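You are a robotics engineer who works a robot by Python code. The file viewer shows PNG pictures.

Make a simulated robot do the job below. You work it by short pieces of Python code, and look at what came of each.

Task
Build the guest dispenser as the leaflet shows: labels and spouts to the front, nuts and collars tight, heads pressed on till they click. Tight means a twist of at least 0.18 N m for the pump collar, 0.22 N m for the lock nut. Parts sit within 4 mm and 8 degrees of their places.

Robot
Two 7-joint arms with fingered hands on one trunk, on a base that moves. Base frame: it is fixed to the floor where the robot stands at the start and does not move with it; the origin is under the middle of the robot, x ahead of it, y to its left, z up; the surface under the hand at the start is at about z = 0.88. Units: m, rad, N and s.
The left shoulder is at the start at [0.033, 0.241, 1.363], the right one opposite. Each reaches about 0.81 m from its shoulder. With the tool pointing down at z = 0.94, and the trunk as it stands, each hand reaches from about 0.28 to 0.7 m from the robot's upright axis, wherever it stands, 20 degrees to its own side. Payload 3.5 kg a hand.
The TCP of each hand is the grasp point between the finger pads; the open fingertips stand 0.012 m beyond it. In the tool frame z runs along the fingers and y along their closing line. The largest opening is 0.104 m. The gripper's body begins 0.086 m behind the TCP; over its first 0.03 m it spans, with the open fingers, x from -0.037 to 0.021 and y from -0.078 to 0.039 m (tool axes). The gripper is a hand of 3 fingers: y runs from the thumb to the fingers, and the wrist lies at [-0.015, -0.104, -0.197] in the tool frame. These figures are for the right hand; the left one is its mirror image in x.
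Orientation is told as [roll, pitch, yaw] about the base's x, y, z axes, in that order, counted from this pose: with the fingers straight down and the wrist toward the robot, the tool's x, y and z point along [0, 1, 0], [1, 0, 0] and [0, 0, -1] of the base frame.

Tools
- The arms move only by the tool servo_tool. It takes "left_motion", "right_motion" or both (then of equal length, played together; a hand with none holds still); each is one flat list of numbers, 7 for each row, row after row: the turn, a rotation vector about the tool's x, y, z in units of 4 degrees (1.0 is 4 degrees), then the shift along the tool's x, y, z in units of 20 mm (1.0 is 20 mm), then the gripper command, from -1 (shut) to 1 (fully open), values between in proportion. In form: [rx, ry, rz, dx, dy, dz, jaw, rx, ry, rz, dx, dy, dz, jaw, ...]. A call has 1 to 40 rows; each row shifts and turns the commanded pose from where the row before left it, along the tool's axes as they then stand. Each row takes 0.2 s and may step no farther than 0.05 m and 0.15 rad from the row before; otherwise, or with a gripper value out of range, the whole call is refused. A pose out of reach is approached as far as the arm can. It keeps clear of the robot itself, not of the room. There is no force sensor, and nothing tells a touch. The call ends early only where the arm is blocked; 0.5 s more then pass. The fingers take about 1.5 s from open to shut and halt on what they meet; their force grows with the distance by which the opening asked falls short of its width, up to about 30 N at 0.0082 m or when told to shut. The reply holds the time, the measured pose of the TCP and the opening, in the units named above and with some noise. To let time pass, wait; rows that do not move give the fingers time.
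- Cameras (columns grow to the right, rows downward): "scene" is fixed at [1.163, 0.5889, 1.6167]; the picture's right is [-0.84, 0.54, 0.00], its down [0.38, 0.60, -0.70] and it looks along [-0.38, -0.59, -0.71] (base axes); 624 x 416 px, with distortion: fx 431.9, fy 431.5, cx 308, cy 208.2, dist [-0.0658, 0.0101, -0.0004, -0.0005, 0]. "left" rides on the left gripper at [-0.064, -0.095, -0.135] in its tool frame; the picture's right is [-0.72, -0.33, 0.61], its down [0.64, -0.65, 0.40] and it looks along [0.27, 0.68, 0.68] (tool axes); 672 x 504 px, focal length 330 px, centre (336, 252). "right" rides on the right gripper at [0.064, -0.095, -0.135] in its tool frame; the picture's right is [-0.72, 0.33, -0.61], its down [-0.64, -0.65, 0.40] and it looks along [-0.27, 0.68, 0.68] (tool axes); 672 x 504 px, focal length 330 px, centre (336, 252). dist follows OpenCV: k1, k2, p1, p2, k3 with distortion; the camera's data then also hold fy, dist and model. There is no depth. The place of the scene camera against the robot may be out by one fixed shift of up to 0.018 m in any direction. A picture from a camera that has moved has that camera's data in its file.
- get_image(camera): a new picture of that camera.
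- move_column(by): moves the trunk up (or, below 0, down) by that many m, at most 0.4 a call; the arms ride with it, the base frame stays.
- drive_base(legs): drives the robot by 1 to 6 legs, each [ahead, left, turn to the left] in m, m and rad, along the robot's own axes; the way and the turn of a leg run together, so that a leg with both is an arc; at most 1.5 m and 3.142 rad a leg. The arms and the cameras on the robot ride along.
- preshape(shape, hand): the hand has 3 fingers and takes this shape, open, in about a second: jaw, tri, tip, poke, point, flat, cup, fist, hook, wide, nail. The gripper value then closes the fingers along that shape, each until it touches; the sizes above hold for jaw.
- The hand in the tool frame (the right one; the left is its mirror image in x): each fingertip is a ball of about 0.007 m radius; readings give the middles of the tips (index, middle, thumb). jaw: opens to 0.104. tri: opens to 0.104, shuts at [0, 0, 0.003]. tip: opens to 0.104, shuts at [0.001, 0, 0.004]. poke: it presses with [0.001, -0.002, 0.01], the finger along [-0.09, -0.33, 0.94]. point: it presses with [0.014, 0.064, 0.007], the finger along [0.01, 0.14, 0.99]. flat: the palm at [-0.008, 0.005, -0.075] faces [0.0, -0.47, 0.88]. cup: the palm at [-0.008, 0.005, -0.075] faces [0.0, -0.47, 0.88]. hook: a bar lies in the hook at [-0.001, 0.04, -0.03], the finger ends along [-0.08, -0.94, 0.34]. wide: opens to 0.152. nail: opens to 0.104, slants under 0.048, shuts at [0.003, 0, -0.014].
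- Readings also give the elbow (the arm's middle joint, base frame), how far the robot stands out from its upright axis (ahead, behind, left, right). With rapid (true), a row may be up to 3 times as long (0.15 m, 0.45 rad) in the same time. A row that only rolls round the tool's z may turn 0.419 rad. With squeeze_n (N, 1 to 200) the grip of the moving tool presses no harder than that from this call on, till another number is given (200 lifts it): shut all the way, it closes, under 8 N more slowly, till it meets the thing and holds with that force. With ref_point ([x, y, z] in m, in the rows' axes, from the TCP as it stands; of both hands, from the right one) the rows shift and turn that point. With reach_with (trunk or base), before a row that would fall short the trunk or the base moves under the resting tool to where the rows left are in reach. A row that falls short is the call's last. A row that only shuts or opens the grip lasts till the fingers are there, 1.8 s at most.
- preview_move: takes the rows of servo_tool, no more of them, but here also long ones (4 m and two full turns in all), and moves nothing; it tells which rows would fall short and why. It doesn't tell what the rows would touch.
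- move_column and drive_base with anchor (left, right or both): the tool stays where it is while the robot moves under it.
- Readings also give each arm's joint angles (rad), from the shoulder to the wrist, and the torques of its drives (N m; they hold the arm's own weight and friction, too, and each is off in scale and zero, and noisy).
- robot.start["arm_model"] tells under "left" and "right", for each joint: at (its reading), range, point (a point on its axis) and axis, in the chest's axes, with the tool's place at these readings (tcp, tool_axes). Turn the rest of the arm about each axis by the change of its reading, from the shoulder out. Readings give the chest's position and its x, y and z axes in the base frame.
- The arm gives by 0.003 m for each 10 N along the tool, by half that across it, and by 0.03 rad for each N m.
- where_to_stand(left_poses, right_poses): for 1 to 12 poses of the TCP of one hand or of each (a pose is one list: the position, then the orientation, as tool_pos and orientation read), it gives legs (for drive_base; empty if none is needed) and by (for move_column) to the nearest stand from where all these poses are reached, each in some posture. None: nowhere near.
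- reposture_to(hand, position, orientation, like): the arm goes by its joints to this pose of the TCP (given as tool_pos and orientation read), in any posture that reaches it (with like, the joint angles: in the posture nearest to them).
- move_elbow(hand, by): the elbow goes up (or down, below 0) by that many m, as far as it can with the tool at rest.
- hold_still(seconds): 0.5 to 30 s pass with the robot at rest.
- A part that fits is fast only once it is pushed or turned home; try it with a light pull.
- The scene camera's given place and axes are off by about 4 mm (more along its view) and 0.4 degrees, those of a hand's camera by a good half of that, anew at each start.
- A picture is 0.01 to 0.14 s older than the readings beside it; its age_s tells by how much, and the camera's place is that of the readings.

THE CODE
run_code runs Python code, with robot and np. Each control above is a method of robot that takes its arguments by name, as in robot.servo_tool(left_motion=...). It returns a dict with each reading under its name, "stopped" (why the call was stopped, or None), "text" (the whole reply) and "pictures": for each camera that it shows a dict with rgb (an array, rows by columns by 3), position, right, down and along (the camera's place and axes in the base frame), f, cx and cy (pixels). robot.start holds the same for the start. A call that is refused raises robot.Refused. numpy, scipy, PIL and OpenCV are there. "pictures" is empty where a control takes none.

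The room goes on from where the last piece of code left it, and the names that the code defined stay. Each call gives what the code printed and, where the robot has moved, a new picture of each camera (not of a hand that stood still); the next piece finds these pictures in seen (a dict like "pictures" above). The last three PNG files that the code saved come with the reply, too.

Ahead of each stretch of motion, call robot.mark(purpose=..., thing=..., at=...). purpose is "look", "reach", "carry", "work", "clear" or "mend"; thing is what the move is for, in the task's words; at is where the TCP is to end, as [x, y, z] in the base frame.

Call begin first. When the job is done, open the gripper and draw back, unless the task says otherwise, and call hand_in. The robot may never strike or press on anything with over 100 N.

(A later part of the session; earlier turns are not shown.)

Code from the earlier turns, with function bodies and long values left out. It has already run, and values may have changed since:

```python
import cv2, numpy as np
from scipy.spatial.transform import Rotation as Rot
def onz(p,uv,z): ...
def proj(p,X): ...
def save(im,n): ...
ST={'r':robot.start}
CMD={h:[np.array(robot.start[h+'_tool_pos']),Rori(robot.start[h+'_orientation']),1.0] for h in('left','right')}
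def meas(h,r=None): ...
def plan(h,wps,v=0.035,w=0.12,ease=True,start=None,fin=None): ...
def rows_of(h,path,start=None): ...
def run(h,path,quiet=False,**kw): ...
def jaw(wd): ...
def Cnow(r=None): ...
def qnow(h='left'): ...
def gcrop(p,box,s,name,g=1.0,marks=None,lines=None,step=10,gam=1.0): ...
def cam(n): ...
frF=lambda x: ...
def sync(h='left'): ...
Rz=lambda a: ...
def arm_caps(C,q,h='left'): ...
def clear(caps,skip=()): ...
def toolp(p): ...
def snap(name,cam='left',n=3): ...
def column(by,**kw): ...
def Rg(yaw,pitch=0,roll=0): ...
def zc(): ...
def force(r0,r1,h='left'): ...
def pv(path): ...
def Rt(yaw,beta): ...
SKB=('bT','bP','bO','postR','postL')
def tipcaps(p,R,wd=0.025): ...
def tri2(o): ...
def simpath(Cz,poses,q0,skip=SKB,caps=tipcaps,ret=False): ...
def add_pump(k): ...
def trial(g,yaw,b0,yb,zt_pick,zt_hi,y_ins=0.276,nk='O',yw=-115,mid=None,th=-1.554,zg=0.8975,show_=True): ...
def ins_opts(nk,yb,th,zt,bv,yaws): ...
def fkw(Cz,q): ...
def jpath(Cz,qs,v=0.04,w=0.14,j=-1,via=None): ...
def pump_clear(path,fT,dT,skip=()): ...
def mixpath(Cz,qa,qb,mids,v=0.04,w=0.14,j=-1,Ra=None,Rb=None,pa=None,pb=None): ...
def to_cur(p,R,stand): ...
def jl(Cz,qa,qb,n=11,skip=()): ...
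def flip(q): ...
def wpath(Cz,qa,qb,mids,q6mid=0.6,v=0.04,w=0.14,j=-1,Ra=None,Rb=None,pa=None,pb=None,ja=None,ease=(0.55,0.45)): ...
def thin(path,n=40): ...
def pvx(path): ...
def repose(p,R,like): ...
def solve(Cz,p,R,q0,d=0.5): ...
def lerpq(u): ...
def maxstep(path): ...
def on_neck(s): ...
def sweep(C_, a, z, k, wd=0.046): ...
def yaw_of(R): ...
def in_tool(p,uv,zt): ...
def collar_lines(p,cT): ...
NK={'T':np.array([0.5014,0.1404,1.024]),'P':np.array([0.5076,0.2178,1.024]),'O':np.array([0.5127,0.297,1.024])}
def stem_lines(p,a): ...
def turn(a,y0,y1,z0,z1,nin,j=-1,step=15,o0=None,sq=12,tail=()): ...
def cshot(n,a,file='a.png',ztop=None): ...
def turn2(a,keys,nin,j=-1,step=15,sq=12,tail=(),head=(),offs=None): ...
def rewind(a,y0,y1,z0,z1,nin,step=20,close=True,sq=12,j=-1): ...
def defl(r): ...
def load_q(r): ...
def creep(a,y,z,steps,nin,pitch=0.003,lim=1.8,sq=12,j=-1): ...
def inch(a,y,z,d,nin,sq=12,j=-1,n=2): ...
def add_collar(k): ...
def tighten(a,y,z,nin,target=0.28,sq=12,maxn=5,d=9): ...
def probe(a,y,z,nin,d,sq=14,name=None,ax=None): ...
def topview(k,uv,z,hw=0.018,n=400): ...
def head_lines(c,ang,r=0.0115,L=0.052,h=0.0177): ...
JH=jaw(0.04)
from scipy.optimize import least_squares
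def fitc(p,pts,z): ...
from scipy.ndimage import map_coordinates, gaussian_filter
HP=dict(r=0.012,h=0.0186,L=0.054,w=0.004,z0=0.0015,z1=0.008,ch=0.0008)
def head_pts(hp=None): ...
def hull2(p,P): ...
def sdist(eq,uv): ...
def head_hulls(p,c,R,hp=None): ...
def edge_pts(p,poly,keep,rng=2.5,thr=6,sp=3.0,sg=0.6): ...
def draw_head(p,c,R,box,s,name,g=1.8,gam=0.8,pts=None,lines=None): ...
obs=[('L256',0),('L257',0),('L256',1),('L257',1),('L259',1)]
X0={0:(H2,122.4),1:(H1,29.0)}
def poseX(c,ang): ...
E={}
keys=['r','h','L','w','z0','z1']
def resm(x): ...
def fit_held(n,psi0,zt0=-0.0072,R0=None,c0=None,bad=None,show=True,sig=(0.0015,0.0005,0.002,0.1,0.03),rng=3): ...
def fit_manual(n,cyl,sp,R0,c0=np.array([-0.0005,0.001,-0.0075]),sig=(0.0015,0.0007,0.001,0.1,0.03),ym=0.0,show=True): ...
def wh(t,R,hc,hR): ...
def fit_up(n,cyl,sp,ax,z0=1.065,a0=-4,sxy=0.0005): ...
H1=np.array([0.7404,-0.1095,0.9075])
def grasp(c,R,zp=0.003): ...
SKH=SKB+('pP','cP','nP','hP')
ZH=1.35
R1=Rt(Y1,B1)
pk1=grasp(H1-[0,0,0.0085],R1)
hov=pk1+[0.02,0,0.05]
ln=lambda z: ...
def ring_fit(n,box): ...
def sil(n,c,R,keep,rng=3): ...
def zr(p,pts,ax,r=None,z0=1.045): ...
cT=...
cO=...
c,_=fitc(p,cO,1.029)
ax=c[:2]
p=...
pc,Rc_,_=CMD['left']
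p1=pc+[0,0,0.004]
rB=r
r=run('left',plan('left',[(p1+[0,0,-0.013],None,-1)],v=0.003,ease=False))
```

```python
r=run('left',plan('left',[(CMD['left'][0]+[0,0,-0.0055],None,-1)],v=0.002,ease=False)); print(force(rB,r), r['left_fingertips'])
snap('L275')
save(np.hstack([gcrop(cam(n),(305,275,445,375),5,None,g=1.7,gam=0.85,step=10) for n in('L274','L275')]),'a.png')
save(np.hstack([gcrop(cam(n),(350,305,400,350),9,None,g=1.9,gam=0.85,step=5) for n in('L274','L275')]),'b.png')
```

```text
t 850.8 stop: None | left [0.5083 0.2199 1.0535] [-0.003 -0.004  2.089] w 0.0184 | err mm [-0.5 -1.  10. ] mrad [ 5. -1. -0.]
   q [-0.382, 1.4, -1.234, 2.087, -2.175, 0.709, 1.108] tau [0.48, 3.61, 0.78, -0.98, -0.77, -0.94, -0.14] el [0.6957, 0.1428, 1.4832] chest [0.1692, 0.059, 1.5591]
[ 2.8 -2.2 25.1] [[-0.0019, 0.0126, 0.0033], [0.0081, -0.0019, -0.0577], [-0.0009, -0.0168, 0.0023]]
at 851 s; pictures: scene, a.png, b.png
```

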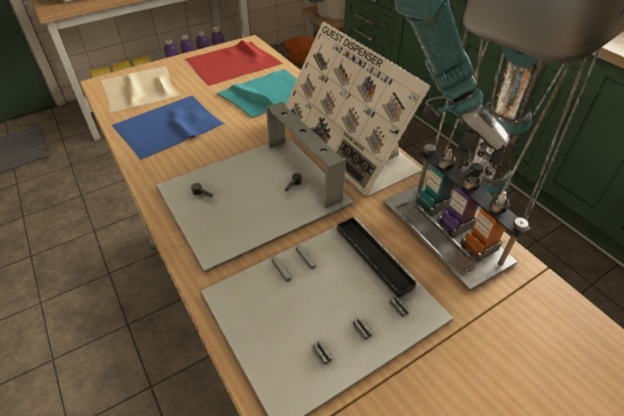

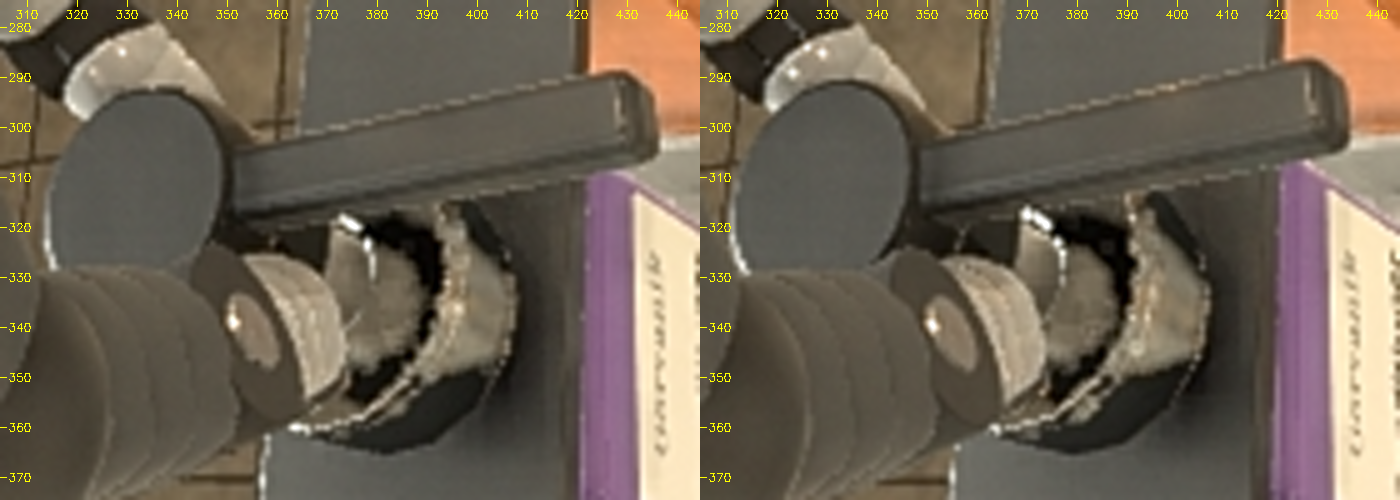

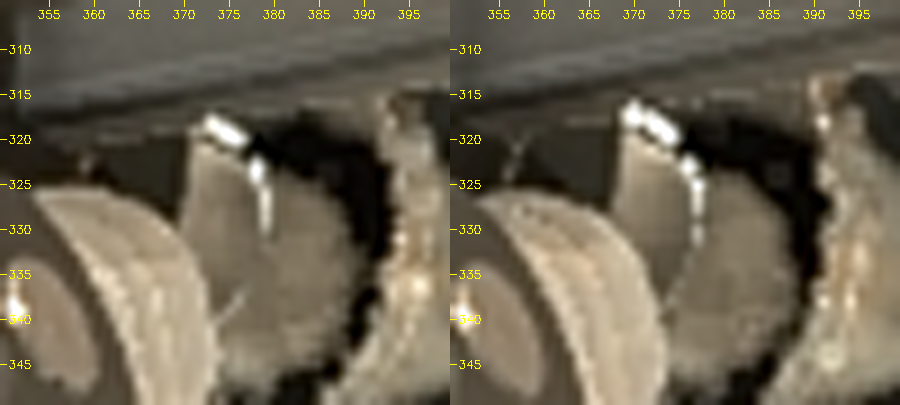

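```python
pc,Rc_,_=CMD['left']; print(pc)
path=[(pc+[0,0,d],Rc_,-1) for d in(-0.003,-0.005,-0.005,0.0,0.005,0.009,0.0095)]
r=run('left',path); print(force(rB,r), r['left_fingertips'])
snap('L276')
save(np.hstack([gcrop(cam(n),(305,275,445,375),5,None,g=1.7,gam=0.85,step=10) for n in('L275','L276')]),'a.png')
save(np.hstack([gcrop(cam(n),(350,305,400,350),9,None,g=1.9,gam=0.85,step=5) for n in('L275','L276')]),'b.png')
```

```text
[0.5088 0.2209 1.0435]
t 852.7 stop: None | left [0.5089 0.2181 1.0537] [ 0.003 -0.001  2.089] w 0.0185 | err mm [ 0.1 -2.8  0.7] mrad [-1.  3. -0.]
   q [-0.382, 1.405, -1.23, 2.091, -2.176, 0.705, 1.108] tau [-1.82, 8.59, -0.87, 2.38, 0.43, 0.5, 0.11] el [0.6983, 0.1403, 1.4853] chest [0.1709, 0.06, 1.5594]
[-0.4  0.4 -1.4] [[-0.0009, 0.0146, 0.0047], [0.0082, -0.0024, -0.0589], [-0.0008, -0.0174, 0.0027]]
at 853 s; pictures: scene, a.png, b.png
```

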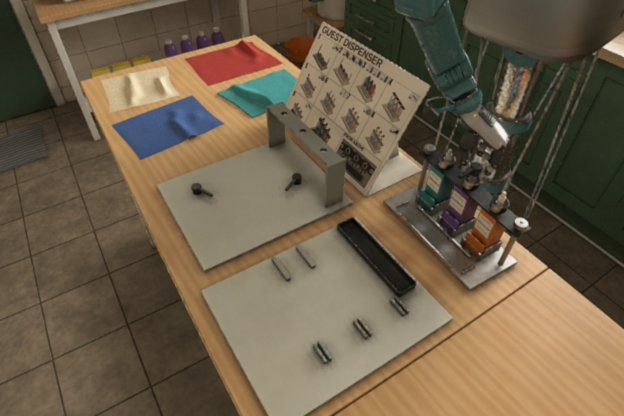

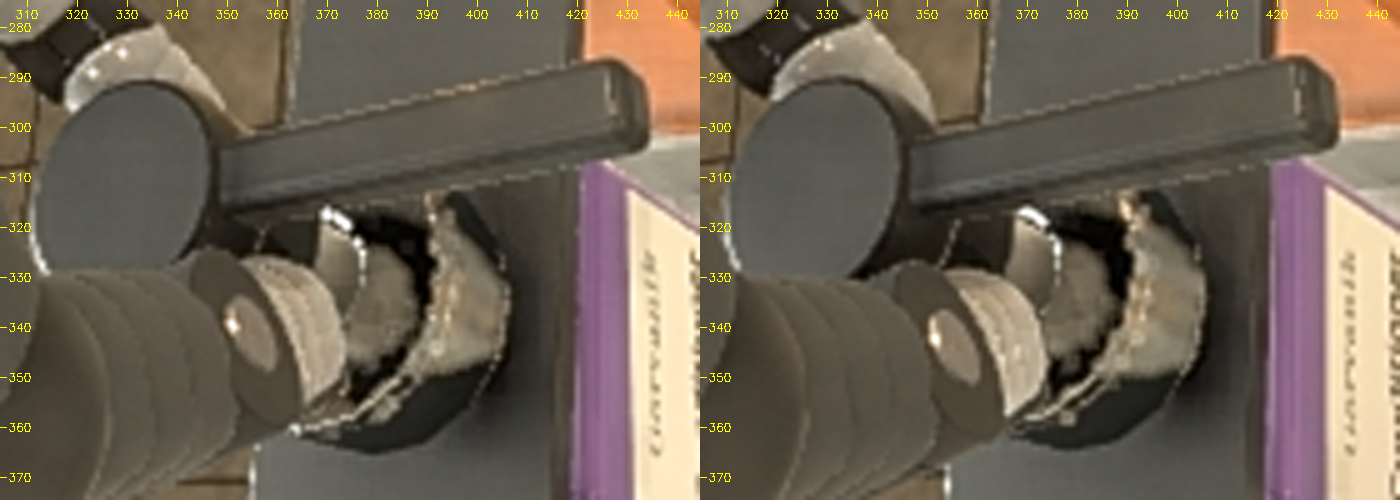

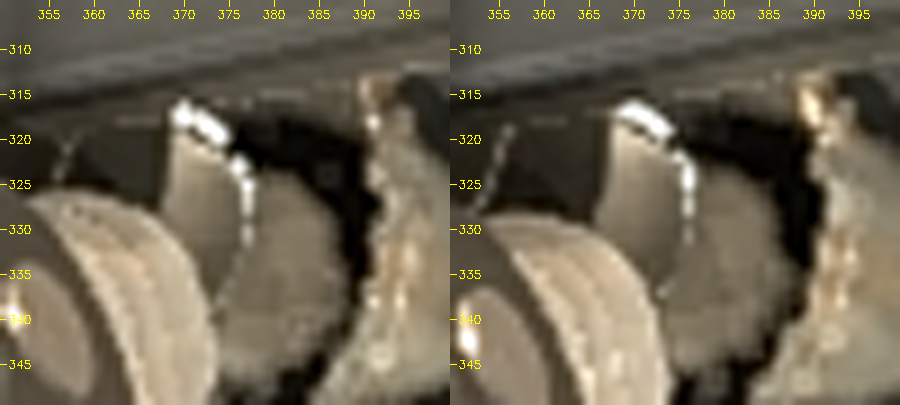

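```python
def fit_seated(n,ax,z0=1.0648,a0=-4,bad=lambda u:False,cyl_ok=lambda u:True,show=True,sxy=0.001,rng=3):
    p=cam(n); x=np.r_[ax[:2],z0,np.radians(a0)]
    for it in range(3):
        hs=head_hulls(p,x[:3],Rz(x[3]))
        gg=dict(p); 
        Ee=[edge_any(p,hs[0][0],lambda u:sdist(hs[1][1],u)[0]>3 and not bad(u),rng=rng),edge_any(p,hs[1][0],lambda u:sdist(hs[0][1],u)[0]>4 and not bad(u),rng=rng)]
        def res(x):
            hs=head_hulls(p,x[:3],Rz(x[3])); return np.r_[np.concatenate([sdist(hs[j][1],Ee[j]) for j in(0,1) if len(Ee[j])])/0.5,(x[:2]-ax[:2])/sxy]
        s=least_squares(res,x,x_scale=[1e-3]*3+[.03],loss='cauchy'); x=s.x
    print(n,'top',np.round(x[:3],4),'spout %.1f'%np.degrees(x[3]))
    if show:
        U=np.vstack([h[0] for h in head_hulls(p,x[:3],Rz(x[3]))]); box=tuple(np.r_[np.maximum(U.min(0)-15,0),U.max(0)+15].astype(int)); draw_head(p,x[:3],Rz(x[3]),box,6,'a.png',pts=np.vstack([e for e in Ee if len(e)]))
    return x
def edge_any(p,poly,keep,rng=2.5,thr=4,sp=3.0,sg=0.6):
    g=gaussian_filter((p['f32'] if 'f32' in p else p['rgb']).astype(float).max(2),sg); out=[]
    cen=poly.mean(0); Q=np.vstack([poly,poly[:1]]); s=np.r_[0,np.cumsum(np.linalg.norm(np.diff(Q,axis=0),axis=1))]
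    at=lambda t:np.array([np.interp(t%s[-1],s,Q[:,0]),np.interp(t%s[-1],s,Q[:,1])])
    for t in np.arange(0,s[-1],sp):
        x=at(t); d=at(t+1)-at(t-1); n=np.array([d[1],-d[0]]); n/=np.linalg.norm(n); n*=np.sign(n@(x-cen))
        if not keep(x): continue
        k=np.arange(-rng,rng+.01,.1); X=x+k[:,None]*n; v=map_coordinates(g,[X[:,1],X[:,0]],order=3); dv=np.gradient(v,.1); i=dv.argmax()
        if dv[i]>thr and 0<i<len(k)-1: out.append(X[i])
    return np.array(out)
x=fit_seated('L276',np.array([0.5089,0.2182]),a0=1,bad=lambda u:u[1]>327)
x=fit_seated('L272',np.array([0.5089,0.2187]),z0=1.0678,a0=-2,show=False)
```

```text
L276 top [0.5081 0.2191 1.0645] spout 1.9
L272 top [0.5074 0.2195 1.0661] spout -1.6
at 853 s; pictures: a.png
```

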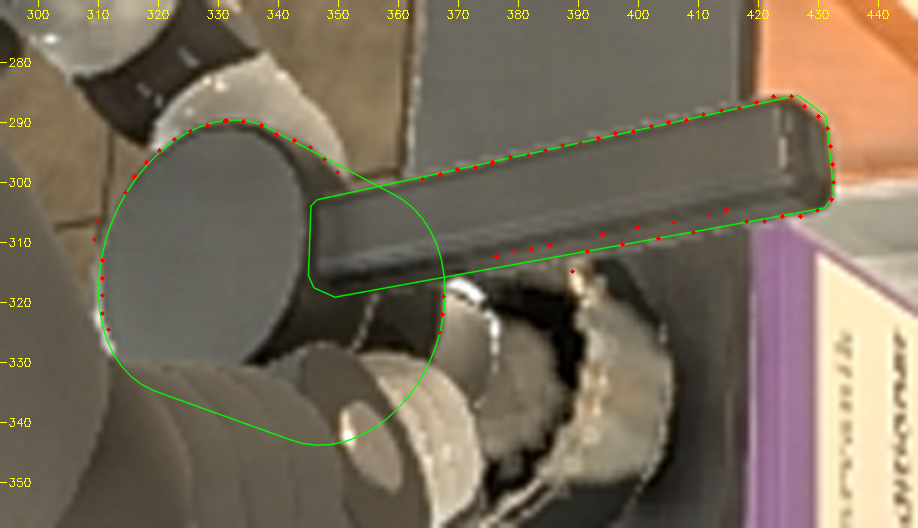

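```python
pc,Rc_,_=CMD['left']; YP=-240.3-6
path=plan('left',[(pc+[0,0,-0.001],Rg(np.radians(YP)),-1)],w=0.03,ease=False)
r=run('left',path,squeeze_n=8); print(force(rB,r), r['left_fingertips'])
snap('L277'); x=fit_seated('L277',np.array([0.5089,0.2182]),a0=-4,bad=lambda u:u[1]>327,rng=4)
```

```text
t 854.1 stop: None | left [0.5092 0.2179 1.0532] [ 0.004 -0.003  1.99 ] w 0.0181 | err mm [ 0.4 -3.   1.2] mrad [1. 5. 6.]
   q [-0.37, 1.384, -1.232, 2.107, -2.238, 0.789, 1.089] tau [-1.56, 7.78, -0.44, 2.6, 0.26, 0.19, 0.07] el [0.6922, 0.1431, 1.482] chest [0.171, 0.0601, 1.5594]
[0.6 0.9 0.4] [[0.0006, 0.0153, 0.0045], [0.0083, -0.0031, -0.0557], [-0.0011, -0.0179, 0.0031]]
L277 top [0.5083 0.2179 1.0649] spout -0.5
at 854 s; pictures: scene, left, a.png
```

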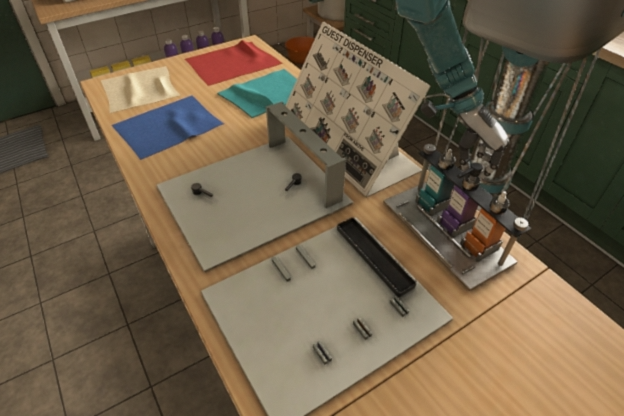

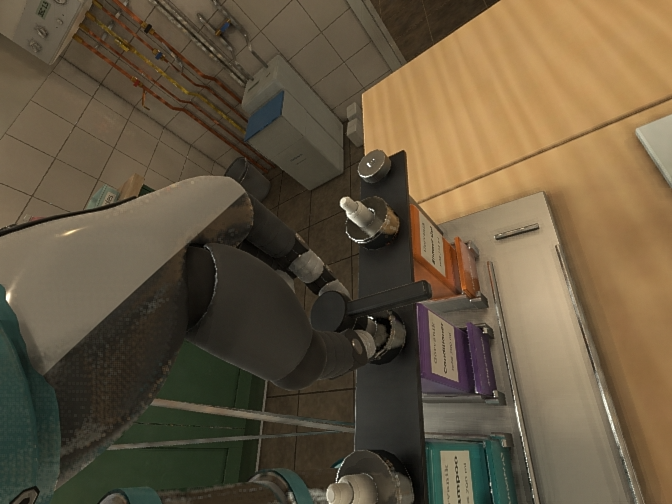

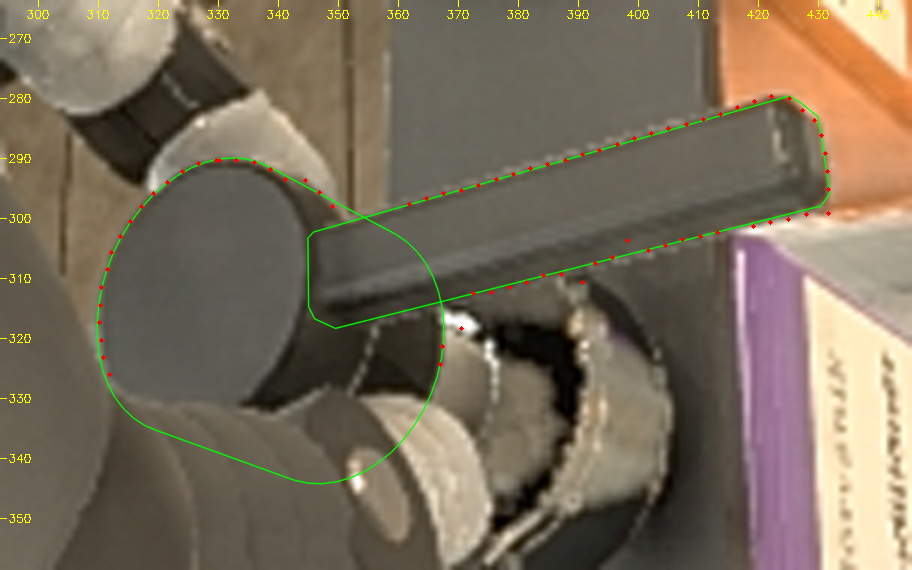

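```python
pc,Rc_,_=CMD['left']; YP=-246.3-4.2; Rn=Rg(np.radians(YP))
path=plan('left',[(pc,Rn,-1)],w=0.03,ease=False)+[(pc,Rn,-1),(pc,Rn,-1)]
r=run('left',path)
robot.mark(purpose='clear',thing='head',at=[0.509,0.218,1.085])
r=run('left',[(pc,Rn,JH)]); print(force(rB,r), r['left_fingertips'])
snap('L278'); x=fit_seated('L278',np.array([0.5089,0.2182]),a0=-4,rng=4)
save(np.hstack([gcrop(cam(n),(350,305,400,350),9,None,g=1.9,gam=0.85,step=5) for n in('L272','L278')]),'b.png')
```

```text
t 855.2 stop: None | left [0.5079 0.2187 1.0523] [0.001 0.003 1.912] w 0.0214 | err mm [-0.9 -2.2  0.3] mrad [-3. -0.  1.]
   q [-0.367, 1.363, -1.237, 2.121, -2.302, 0.855, 1.087] tau [-1.58, 7.41, -0.68, 2.48, 0.41, 0.42, 0.09] el [0.6947, 0.1425, 1.4744] chest [0.171, 0.0599, 1.5594]
t 856.8 stop: None | left [0.508  0.2186 1.0525] [0.001 0.003 1.912] w 0.0402 | err mm [-0.8 -2.3  0.5] mrad [-3. -0.  1.]
   q [-0.367, 1.363, -1.237, 2.121, -2.302, 0.855, 1.087] tau [-1.65, 7.54, -0.78, 2.48, 0.41, 0.46, 0.08] el [0.6947, 0.1425, 1.4744] chest [0.1709, 0.0598, 1.5594]
[0.4 0.  0.1] [[0.0001, 0.0266, 0.0037], [0.0086, -0.0047, -0.0474], [0.0001, -0.028, 0.0033]]
L278 top [0.5077 0.2192 1.0636] spout -0.7
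at 857 s; pictures: scene, left, a.png, b.png
```

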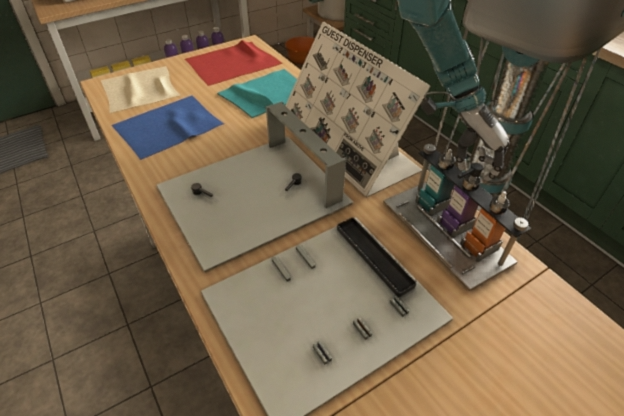

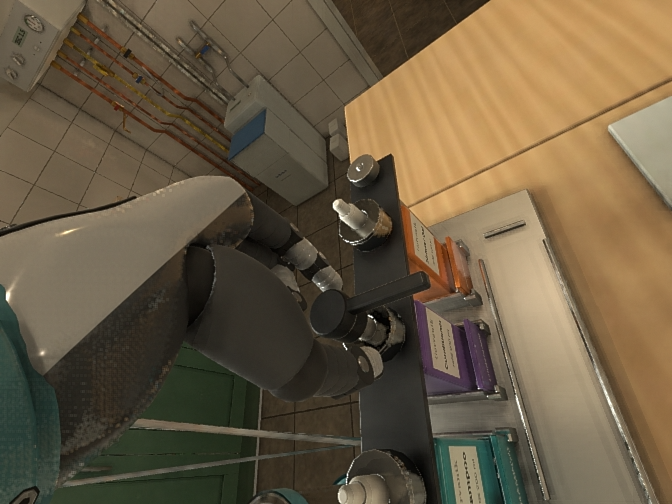

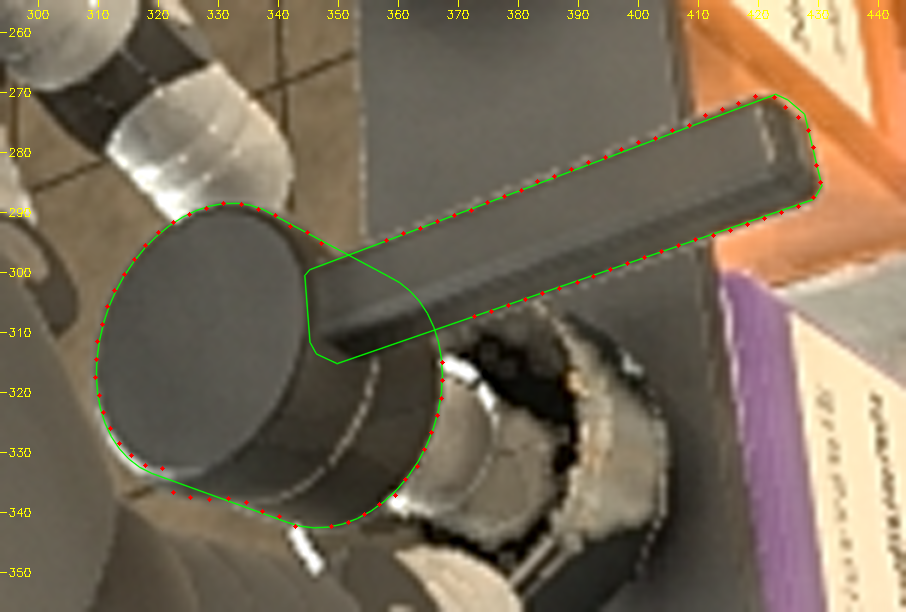

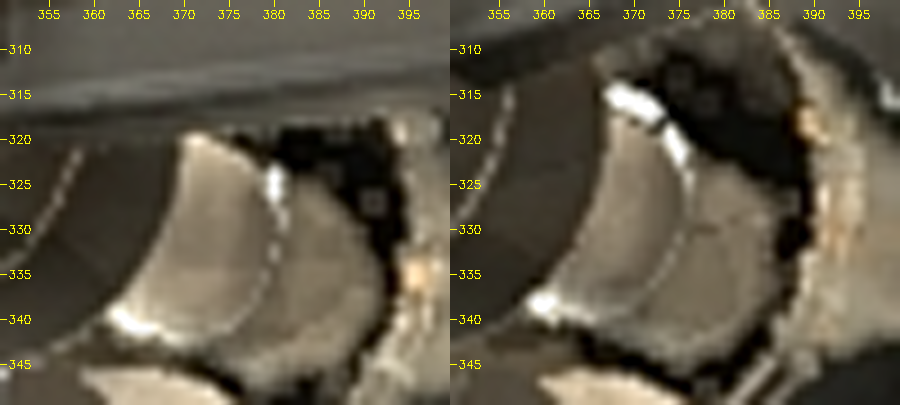

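```python
def line_dir(n,A_,B_,z,sg=1,rng=4,m=30):
    p=cam(n); g=gaussian_filter(p['f32'].astype(float).max(2),0.7); a,b=proj(p,A_),proj(p,B_); d=(b-a)/np.linalg.norm(b-a); nn=np.array([d[1],-d[0]]); P=[]
    for t in np.linspace(0,1,m):
        x=a+(b-a)*t; k=np.arange(-rng,rng,.1); X=x+k[:,None]*nn
        if X[:,1].max()>502 or X[:,1].min()<1: continue
        dv=abs(np.gradient(map_coordinates(g,[X[:,1],X[:,0]],order=3))); P.append(onz(p,X[dv.argmax()],z)[:2])
    P=np.array(P); s=least_squares(lambda x:(P[:,0]-x[0]-x[1]*(P[:,1]-0.218))*1e3,[0.52,0.07],loss='cauchy',f_scale=0.3); return s.x[0],-np.degrees(np.arctan(s.x[1])),np.median(abs(s.fun))
for n in('L278','L272','L260'): print(n,line_dir(n,frF([0.02,-.09,.119]),frF([0.02,.14,.119]),1.0077),line_dir(n,frF([-0.02,-.06,.119]),frF([-0.02,.12,.119]),1.0077))
pc,Rc_,_=CMD['left']; p0=pc
path=plan('left',[(p0+[0.002,0,0.032],Rc_,JH),(p0+[0.06,-0.01,0.06],Rt(-255,6),JH),((0.68,0.05,1.165),Rt(-260,18),JH),(hov+[0,0,zc()-ZH],R1,JH)],v=0.038)
print(pv(path),maxstep(path),len(path),simpath(Cnow(),path,qnow(),SKH)); print([np.round(x[0],3) for x in path[:4]])
```

```text
L278 (np.float64(0.5298062143515129), np.float64(-4.7637097345924655), np.float64(0.30328119900366846)) (np.float64(0.48821382737132224), np.float64(-4.15785536204195), np.float64(0.8877220298588421))
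L272 (np.float64(0.52956853124122), np.float64(-4.792310377029114), np.float64(0.41239691375494)) (np.float64(0.4876434972316462), np.float64(-4.523506552191797), np.float64(0.42726383069072327))
L260 (np.float64(0.5294497510101703), np.float64(-4.105077074345496), np.float64(0.0960705779391351)) (np.float64(0.486515833707927), np.float64(-4.0358832526637425), np.float64(0.42698589797816944))
every row is in reach (np.float64(0.04251273337331305), np.float64(0.07401546083263101)) 14 ((0.15, 4, 1), 'step 0.34', (0.044, 'idx2', 'pO', 0), array([ 1.1 ,  1.09, -1.76,  0.69, -1.2 ,  1.81, -0.71]))
[array([0.51 , 0.221, 1.074]), array([0.527, 0.219, 1.097]), array([0.566, 0.212, 1.111]), array([0.591, 0.198, 1.124])]
at 857 s; pictures: scene
```

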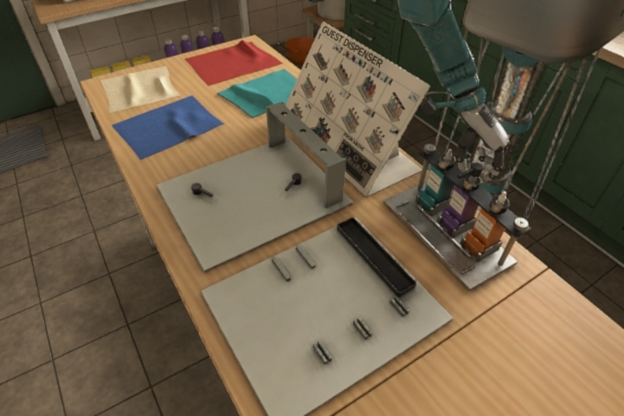

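```python
robot.mark(purpose='reach',thing='head',at=[float(x) for x in pk1])
r=run('left',path,squeeze_n=15)
if not r['stopped']:
    print(clear(tipcaps(*meas('left'),0.04)+arm_caps(Cnow(),qnow()))[:2])
    column(ZH-zc()); sync()
    snap('L279'); snap('S111','scene')
    x=fit_seated('L279',H1,z0=0.9075,a0=28.5,sxy=0.002)
```

```text
t 860.4 stop: None | left [ 0.7613 -0.1104  1.1625] [0.494 0.    1.656] w 0.0406 | err mm [-0.8 -1.   1.6] mrad [-0.  5. -2.]
   q [0.723, 1.035, -0.869, 0.677, -1.752, 2.012, -0.703] tau [7.77, 9.24, 2.92, 0.62, -0.03, 0.69, 0.14] el [0.6765, -0.0103, 1.4436] chest [0.1705, 0.0604, 1.5605]
[(0.149, 'idx2', 'beam'), (0.154, 'idx2', 'beam2')]
t 863.5 stop: None | left [ 0.7613 -0.1106  0.9512] [0.492 0.002 1.657] w 0.0406 | err mm [-0.8 -1.2  0.8] mrad [-2.  3. -1.]
   q [0.75, 1.127, -1.002, 0.798, -1.59, 1.957, -0.649] tau [7.28, 8.62, 3.17, -0.35, -0.06, 0.71, 0.06] el [0.6896, -0.0064, 1.2434] chest [0.1732, 0.0473, 1.3491]
   chest axes [[0.1507, -0.9877, -0.0415], [0.9886, 0.1508, 0.0], [0.0063, -0.0411, 0.9991]] right [-0.1149, -0.4483, 1.1818]
L279 top [ 0.7406 -0.1095  0.9072] spout 29.3
at 864 s; pictures: scene, right, left, a.png
```

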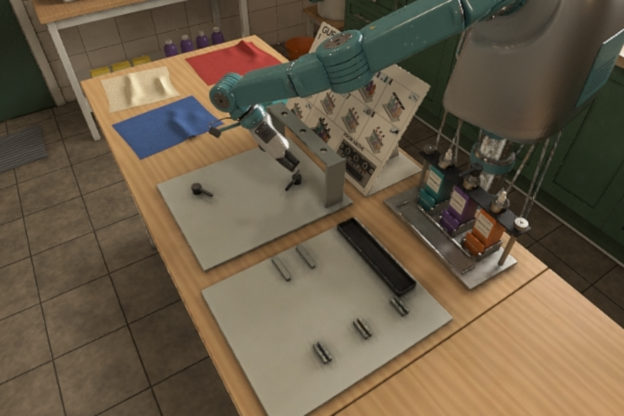

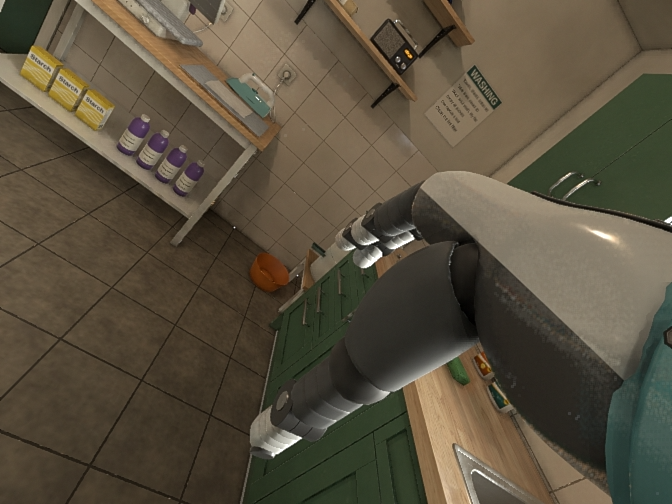

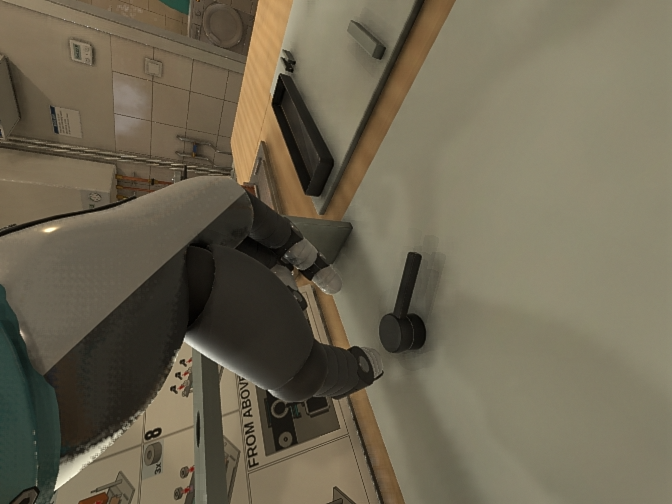

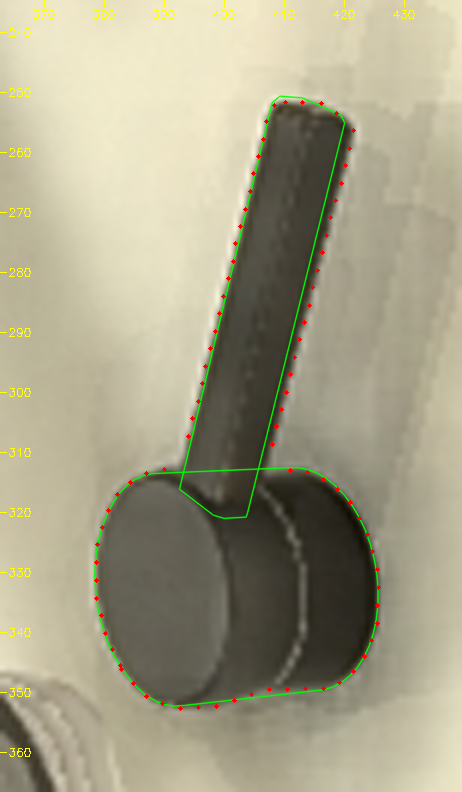

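```python
p=cam('L279'); hs=head_hulls(p,x[:3],Rz(x[3]))
E['L279',1]=[edge_pts(p,hs[0][0],lambda u:sdist(hs[1][1],u)[0]>4,rng=3,thr=3),edge_pts(p,hs[1][0],lambda u:sdist(hs[0][1],u)[0]>4,rng=4,thr=3)]
obs=obs[:5]+[('L279',1)]
x0=np.r_[[HP[k] for k in keys],np.concatenate([np.r_[X0[k][0][:2],np.radians(X0[k][1])] for n,k in obs])]
s=least_squares(resm,x0,loss='soft_l1',f_scale=0.4,x_scale=np.r_[[1e-3]*6,[1e-3,1e-3,.02]*len(obs)])
print(dict(zip(keys,np.round(s.x[:6],4))),np.std(s.fun)); print([(np.round(s.x[6+3*i:8+3*i],4),round(np.degrees(s.x[8+3*i]),1)) for i in range(len(obs))])
HP.update(zip(keys,s.x[:6]))
H1=np.r_[s.x[-3:-1],0.9075]; pk1=grasp(H1-[0,0,0.0088],R1); print(pk1)
path=plan('left',[(pk1+[0.004,0,0.014],R1,jaw(0.037)),(pk1,R1,jaw(0.037))],v=0.014)
print(pv(path),len(path),simpath(Cnow(),path,qnow(),SKH))
r=run('left',path)
snap('L280'); x=fit_seated('L280',H1,z0=0.9075,a0=28.5,sxy=0.001,bad=lambda u:u[1]>340); t,R=toolp(cam('L280')); print(R.T@(x[:3]-[0,0,0.0088]-t), r['left_fingertips'])
```

```text
{'r': np.float64(0.0121), 'h': np.float64(0.0198), 'L': np.float64(0.0539), 'w': np.float64(0.0038), 'z0': np.float64(0.0019), 'z1': np.float64(0.0074)} 0.6184595571245901
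[(array([ 0.7989, -0.2019]), np.float64(122.3)), (array([ 0.799 , -0.2013]), np.float64(122.3)), (array([ 0.7403, -0.1096]), np.float64(28.5)), (array([ 0.7405, -0.1095]), np.float64(28.5)), (array([ 0.7406, -0.1089]), np.float64(28.7)), (array([ 0.7409, -0.1097]), np.float64(28.3))]
[ 0.7426 -0.1096  0.9012]
every row is in reach 5 ((0.13, 6, 0), 'step 0.25', (0.018, 'palm2', 'beam2', 3), array([ 1.1 ,  1.05, -1.95,  0.72, -1.03,  1.64, -0.71]))
t 865.0 stop: None | left [ 0.7424 -0.1098  0.9018] [0.488 0.001 1.661] w 0.0377 | err mm [-0.2 -0.2  0.6] mrad [-1. -1.  3.]
   q [0.693, 1.037, -1.019, 0.724, -1.593, 1.857, -0.653] tau [7.04, 9.43, 2.98, 0.04, 0.08, 0.7, 0.11] el [0.6748, -0.0182, 1.2176] chest [0.1731, 0.0472, 1.349]
L280 top [ 0.7404 -0.1095  0.9074] spout 29.1
[ 0.0005 -0.0005  0.004 ] [[-0.0005, 0.0253, 0.0045], [0.0092, -0.0034, -0.047], [0.0002, -0.0261, 0.0036]]
at 865 s; pictures: scene, left, a.png
```

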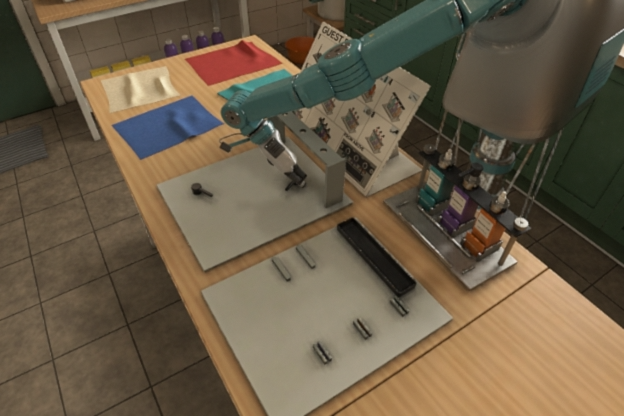

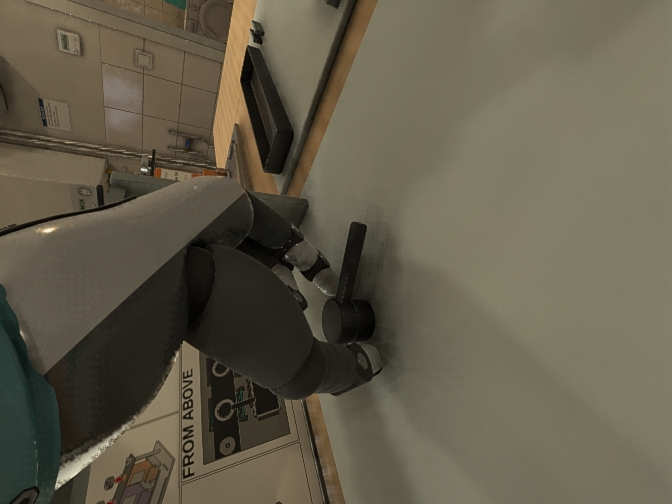

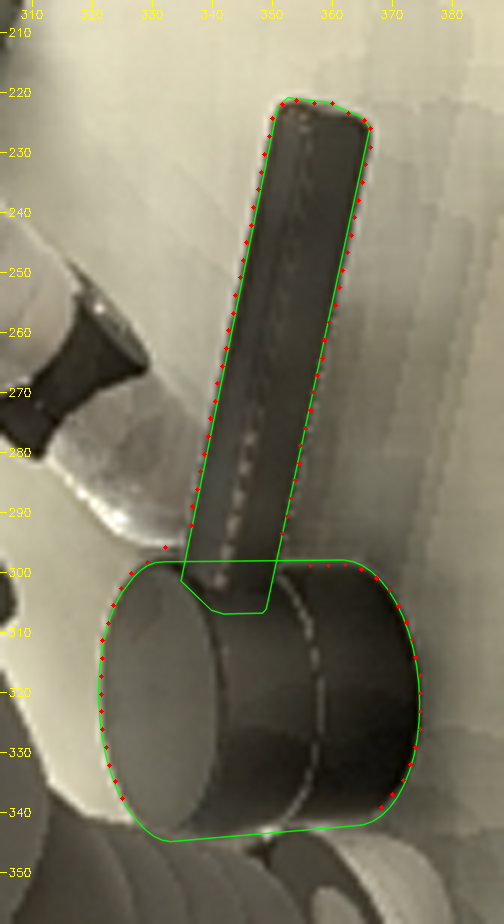

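```python
r=run('left',[(CMD['left'][0],CMD['left'][1],-1)],squeeze_n=12)
snap('L281'); p=cam('L281'); t,R=toolp(p); print(r['left_fingertips'])
def fit_held2(n,c0,R0,bad=lambda u:False,sig=(0.0012,0.001,0.0012,0.15),m0=(-0.0003,0.0003,0.0025),dz=0.0088,show=True,rng=3):
    p=cam(n); t,R=toolp(p); x=np.zeros(6); pose=lambda x:(c0+x[:3],Rot.from_rotvec(x[3:]).as_matrix()@R0)
    for it in range(4):
        c,Rr=pose(x); hs=head_hulls(p,t+R@c,R@Rr)
        Ee=[edge_any(p,hs[0][0],lambda u:sdist(hs[1][1],u)[0]>3 and not bad(u),rng=rng+1.5*(it==0),sp=2),edge_any(p,hs[1][0],lambda u:sdist(hs[0][1],u)[0]>4 and not bad(u),rng=rng+3*(it==0))]
        def res(x):
            c,Rr=pose(x); hs=head_hulls(p,t+R@c,R@Rr); m=c-Rr[:,2]*dz
            return np.r_[np.concatenate([sdist(hs[j][1],Ee[j]) for j in(0,1) if len(Ee[j])])/0.6,(m-m0)/sig[:3],Rr[1,2]/0.03,x[4]/sig[3]]
        s=least_squares(res,x,loss='cauchy',x_scale=[1e-3]*3+[.03]*3); x=s.x
    c,Rr=pose(x); sd=np.sqrt(np.diag(np.linalg.inv(s.jac.T@s.jac)))
    print('in tool: mid',np.round((c-Rr[:,2]*dz)*1e3,1),'up',np.round(Rr[:,2],3),'sd',np.round(sd[:3]*1e3,2),np.round(np.degrees(sd[3:]),1)); wh(t,R,c,Rr)
    if show:
        U=np.vstack([h[0] for h in head_hulls(p,t+R@c,R@Rr)]); box=tuple(np.r_[U.min(0)-20,U.max(0)+20].astype(int)); draw_head(p,t+R@c,R@Rr,box,6,'a.png',pts=np.vstack([e for e in Ee if len(e)]))
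    return c,Rr
hc,hR=fit_held2('L281',R.T@(x[:3]+[0,0,0.001]-t),R.T@Rz(x[3]),bad=lambda u:u[1]>325 or (u[1]<300 and u[0]<336))
```

```text
t 866.4 stop: None | left [ 0.7425 -0.1096  0.9017] [0.488 0.001 1.661] w 0.0205 | err mm [-0.1 -0.   0.5] mrad [-1. -1.  3.]
   q [0.691, 1.037, -1.019, 0.724, -1.593, 1.855, -0.653] tau [7.71, 8.53, 2.95, -0.31, -0.01, 0.77, 0.08] el [0.6779, -0.0156, 1.2195] chest [0.1732, 0.0472, 1.349]
[[-0.0017, 0.0157, 0.0041], [0.0088, -0.004, -0.0505], [0.0001, -0.0158, 0.003]]
in tool: mid [-1.  -3.  -1.8] up [ 0.493  0.067 -0.867] sd [0.42 0.84 1.16] [0.8 1.  1.6]
head top [ 0.7445 -0.1108  0.9117] bottom [ 0.7452 -0.1121  0.892 ] up [-0.0355  0.0649  0.9973] spout 17.6
at 866 s; pictures: scene, left, a.png
```

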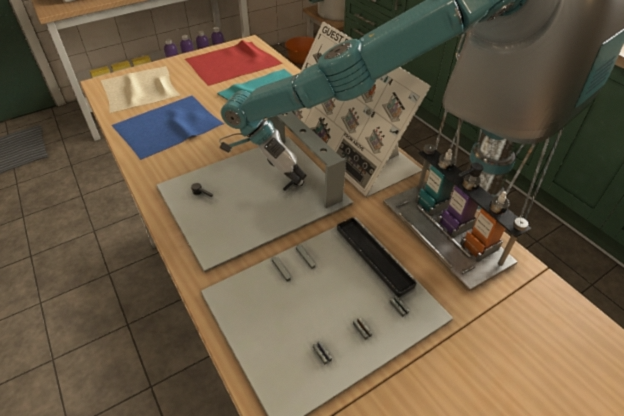

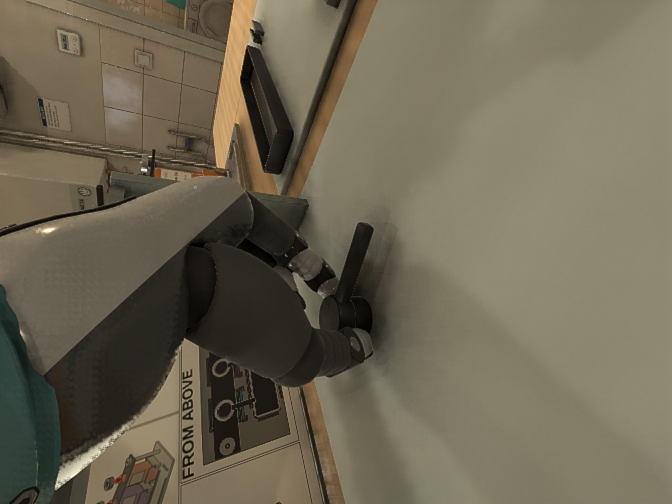

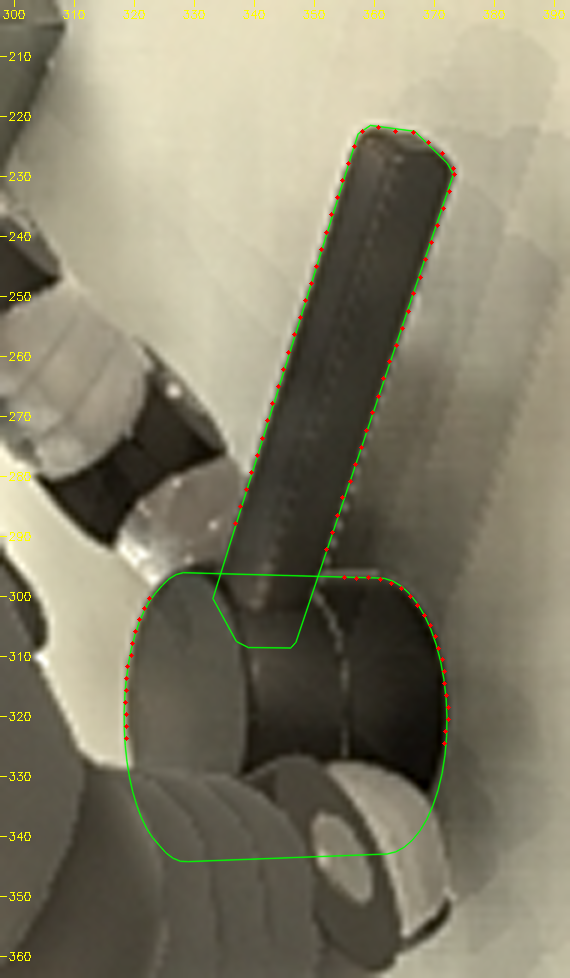

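```python
plO=np.array([0.5136,0.2966,1.056])
robot.mark(purpose='carry',thing='head',at=[float(x) for x in plO])
pc,Rc_,_=CMD['left']
path=plan('left',[(pc+[0.006,0,0.014],R1,-1),(pc+[0.028,0,0.04],R1,-1)],v=0.016)
print(pv(path),simpath(Cnow(),path,qnow(),SKH))
r=run('left',path)
column(1.56-zc()); sync()
snap('L282'); snap('S112','scene'); print(ST['r']['left_fingertips'])
def fit_held3(n,c0,R0,bad=lambda u:False,sig=(0.0008,0.0007,0.0008,0.15),m0=(-0.0005,0.0003,0.0025),dz=0.0088,show=True,rng=3,man=None,sx=0.02):
    p=cam(n); t,R=toolp(p); x=np.zeros(7); pose=lambda x:(c0+x[:3],Rot.from_rotvec(x[3:6]).as_matrix()@R0)
    for it in range(4):
        c,Rr=pose(x); hs=head_hulls(p,t+R@c,R@Rr)
        Ee=[np.array(m_,float) for m_ in man] if man else [edge_any(p,hs[0][0],lambda u:sdist(hs[1][1],u)[0]>3 and not bad(u),rng=rng+1.5*(it==0),sp=2),edge_any(p,hs[1][0],lambda u:sdist(hs[0][1],u)[0]>4 and not bad(u),rng=rng+3*(it==0),sp=5)]
        def res(x):
            c,Rr=pose(x); hs=head_hulls(p,t+R@c,R@Rr); m=c-Rr[:,2]*dz
            e=np.concatenate([sdist(hs[j][1],Ee[j])-x[6]*j for j in(0,1) if len(Ee[j])])/0.6
            return np.r_[np.sign(e)*np.sqrt(np.log1p(e**2)),(m-m0)/sig[:3],Rr[1,2]/sx,x[4]/sig[3],x[6]/0.7]
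        s=least_squares(res,x,x_scale=[1e-3]*3+[.03]*3+[1]); x=s.x
    c,Rr=pose(x); sd=np.sqrt(np.diag(np.linalg.inv(s.jac.T@s.jac)))
    print('in tool: mid',np.round((c-Rr[:,2]*dz)*1e3,1),'up',np.round(Rr[:,2],3),'sd',np.round(sd[:3]*1e3,2),np.round(np.degrees(sd[3:6]),1),'off %.2f'%x[6]); wh(t,R,c,Rr)
    if show:
        U=np.vstack([h[0] for h in head_hulls(p,t+R@c,R@Rr)]); box=tuple(np.r_[U.min(0)-20,U.max(0)+20].astype(int)); draw_head(p,t+R@c,R@Rr,box,6,'a.png',pts=np.vstack([e for e in Ee if len(e)]))
    return c,Rr
badH=lambda u:u[1]>325 or (u[1]<300 and u[0]<336)
hc,hR=fit_held3('L282',hc,hR,bad=badH)
```

```text
every row is in reach ((0.2, 6, 0), 'step 0.25', (0.019, 'palm2', 'beam2', 0), array([ 1.23,  1.07, -2.08,  0.66, -1.  ,  1.72, -0.79]))
t 867.9 stop: None | left [ 0.7702 -0.1091  0.941 ] [0.488 0.001 1.661] w 0.0205 | err mm [-0.4  0.5 -0.2] mrad [-1. -1.  3.]
   q [0.787, 1.07, -1.03, 0.663, -1.637, 1.944, -0.726] tau [8.43, 8.41, 2.56, -0.36, -0.15, 0.9, 0.05] el [0.6824, -0.0232, 1.2365] chest [0.1731, 0.0472, 1.349]
t 871.1 stop: None | left [ 0.7714 -0.109   1.1514] [0.488 0.    1.661] w 0.0196 | err mm [ 0.8  0.6 -0.8] mrad [ 0. -1.  3.]
   q [0.873, 0.991, -1.189, 0.494, -1.607, 1.93, -0.801] tau [9.01, 6.99, 1.88, -0.58, -0.18, 0.89, 0.05] el [0.6676, -0.0358, 1.448] chest [0.1713, 0.0596, 1.5606]
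   chest axes [[0.1508, -0.9886, -0.0021], [0.9886, 0.1508, -0.0001], [0.0005, -0.0021, 1.0]] right [-0.1149, -0.4486, 1.3911]
[[-0.0017, 0.0157, 0.0041], [0.0092, -0.0015, -0.0591], [-0.0022, -0.0161, 0.0037]]
in tool: mid [-0.1  0.4  1.9] up [ 0.472 -0.017 -0.881] sd [0.18 0.43 0.5 ] [0.8 0.7 1. ] off 0.22
head top [ 0.7707 -0.1088  1.1587] bottom [ 0.7707 -0.1084  1.139 ] up [-0.0028 -0.0178  0.9998] spout 23.5
at 871 s; pictures: scene, right, left, a.png
```

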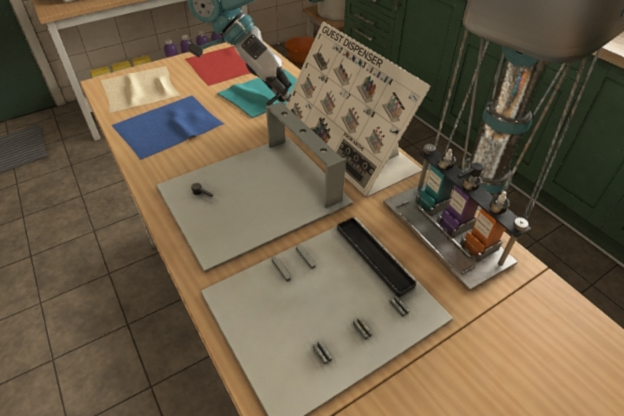

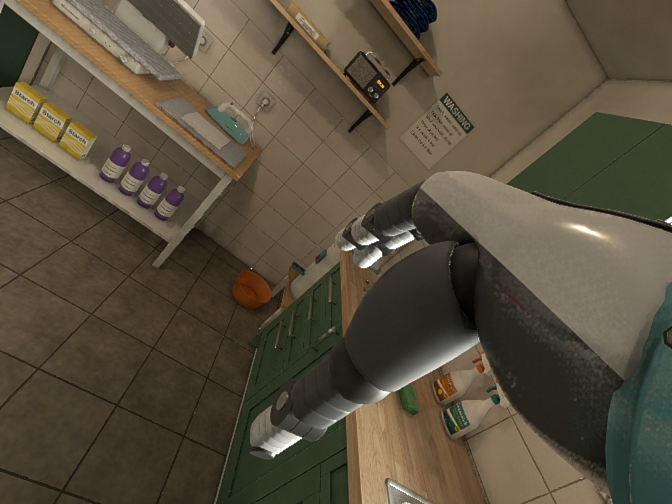

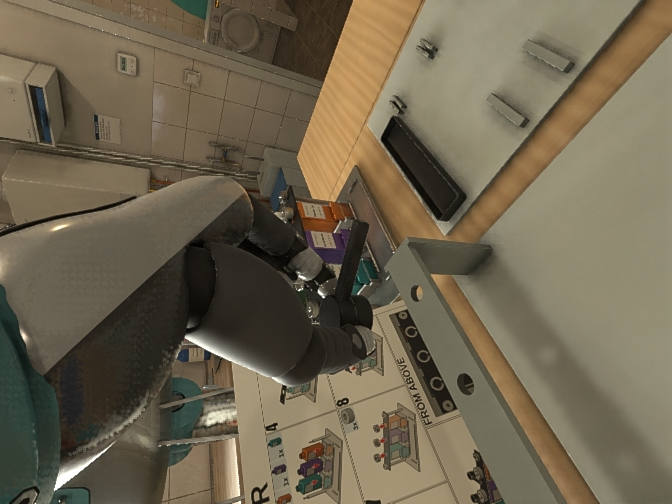

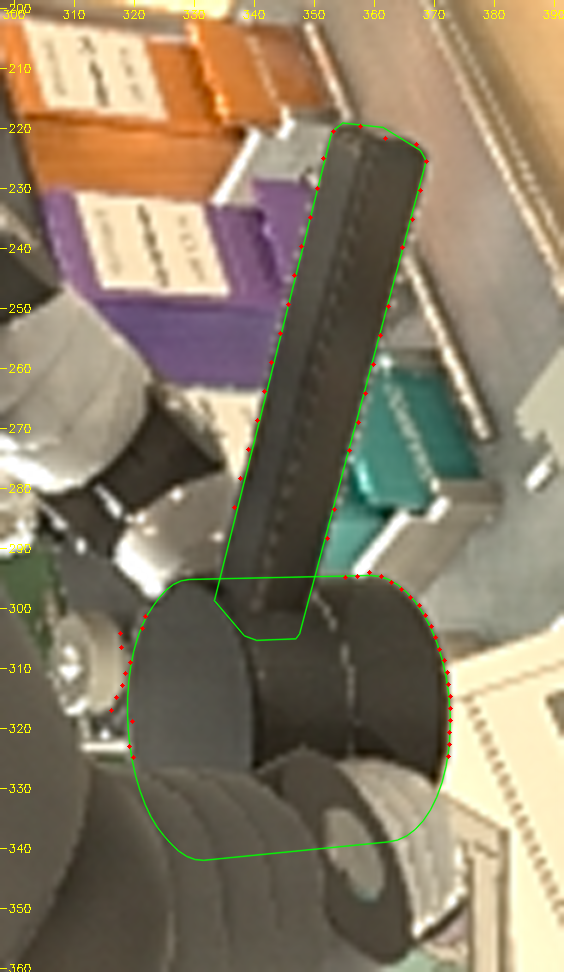

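```python
YO=-292.5; RO=Rt(YO,28); hm=hc-hR[:,2]*0.0088
tp=np.array([0.5136,0.2966,1.0745])-RO@hm
path=plan('left',[((0.69,0.08,1.15),Rt(-272,28),-1),((0.555,0.27,1.12),Rt(-288,28),-1),(tp+[0.004,0,0.016],RO,-1),(tp,RO,-1)],v=0.033)
print(tp,pv(path),maxstep(path),len(path),simpath(Cnow(),path,qnow(),SKB+('pO','cO','nO')))
print([np.round(x[0],3) for x in path[-6:]])
print(robot.preview_move(left_motion=rows_of('left',path))['text'][:900])
```

```text
[0.5142 0.2959 1.0762] every row is in reach (np.float64(0.033373407010733144), np.float64(0.044754092973192404)) 17 ((0.16, 6, 0), 'step 0.29', (0.04, 'th', 'hP', 16), array([-0.23,  1.42, -1.57,  2.08, -2.34,  0.82,  0.25]))
[array([0.601, 0.22 , 1.135]), array([0.581, 0.244, 1.129]), array([0.561, 0.265, 1.122]), array([0.537, 0.285, 1.111]), array([0.517, 0.296, 1.091]), array([0.514, 0.296, 1.076])]
every row is in reach
left fingertips at the last pose, as now bent (base frame): [[0.52, 0.31, 1.073], [0.532, 0.286, 1.133], [0.509, 0.28, 1.073]]
at 871 s; pictures: scene
```

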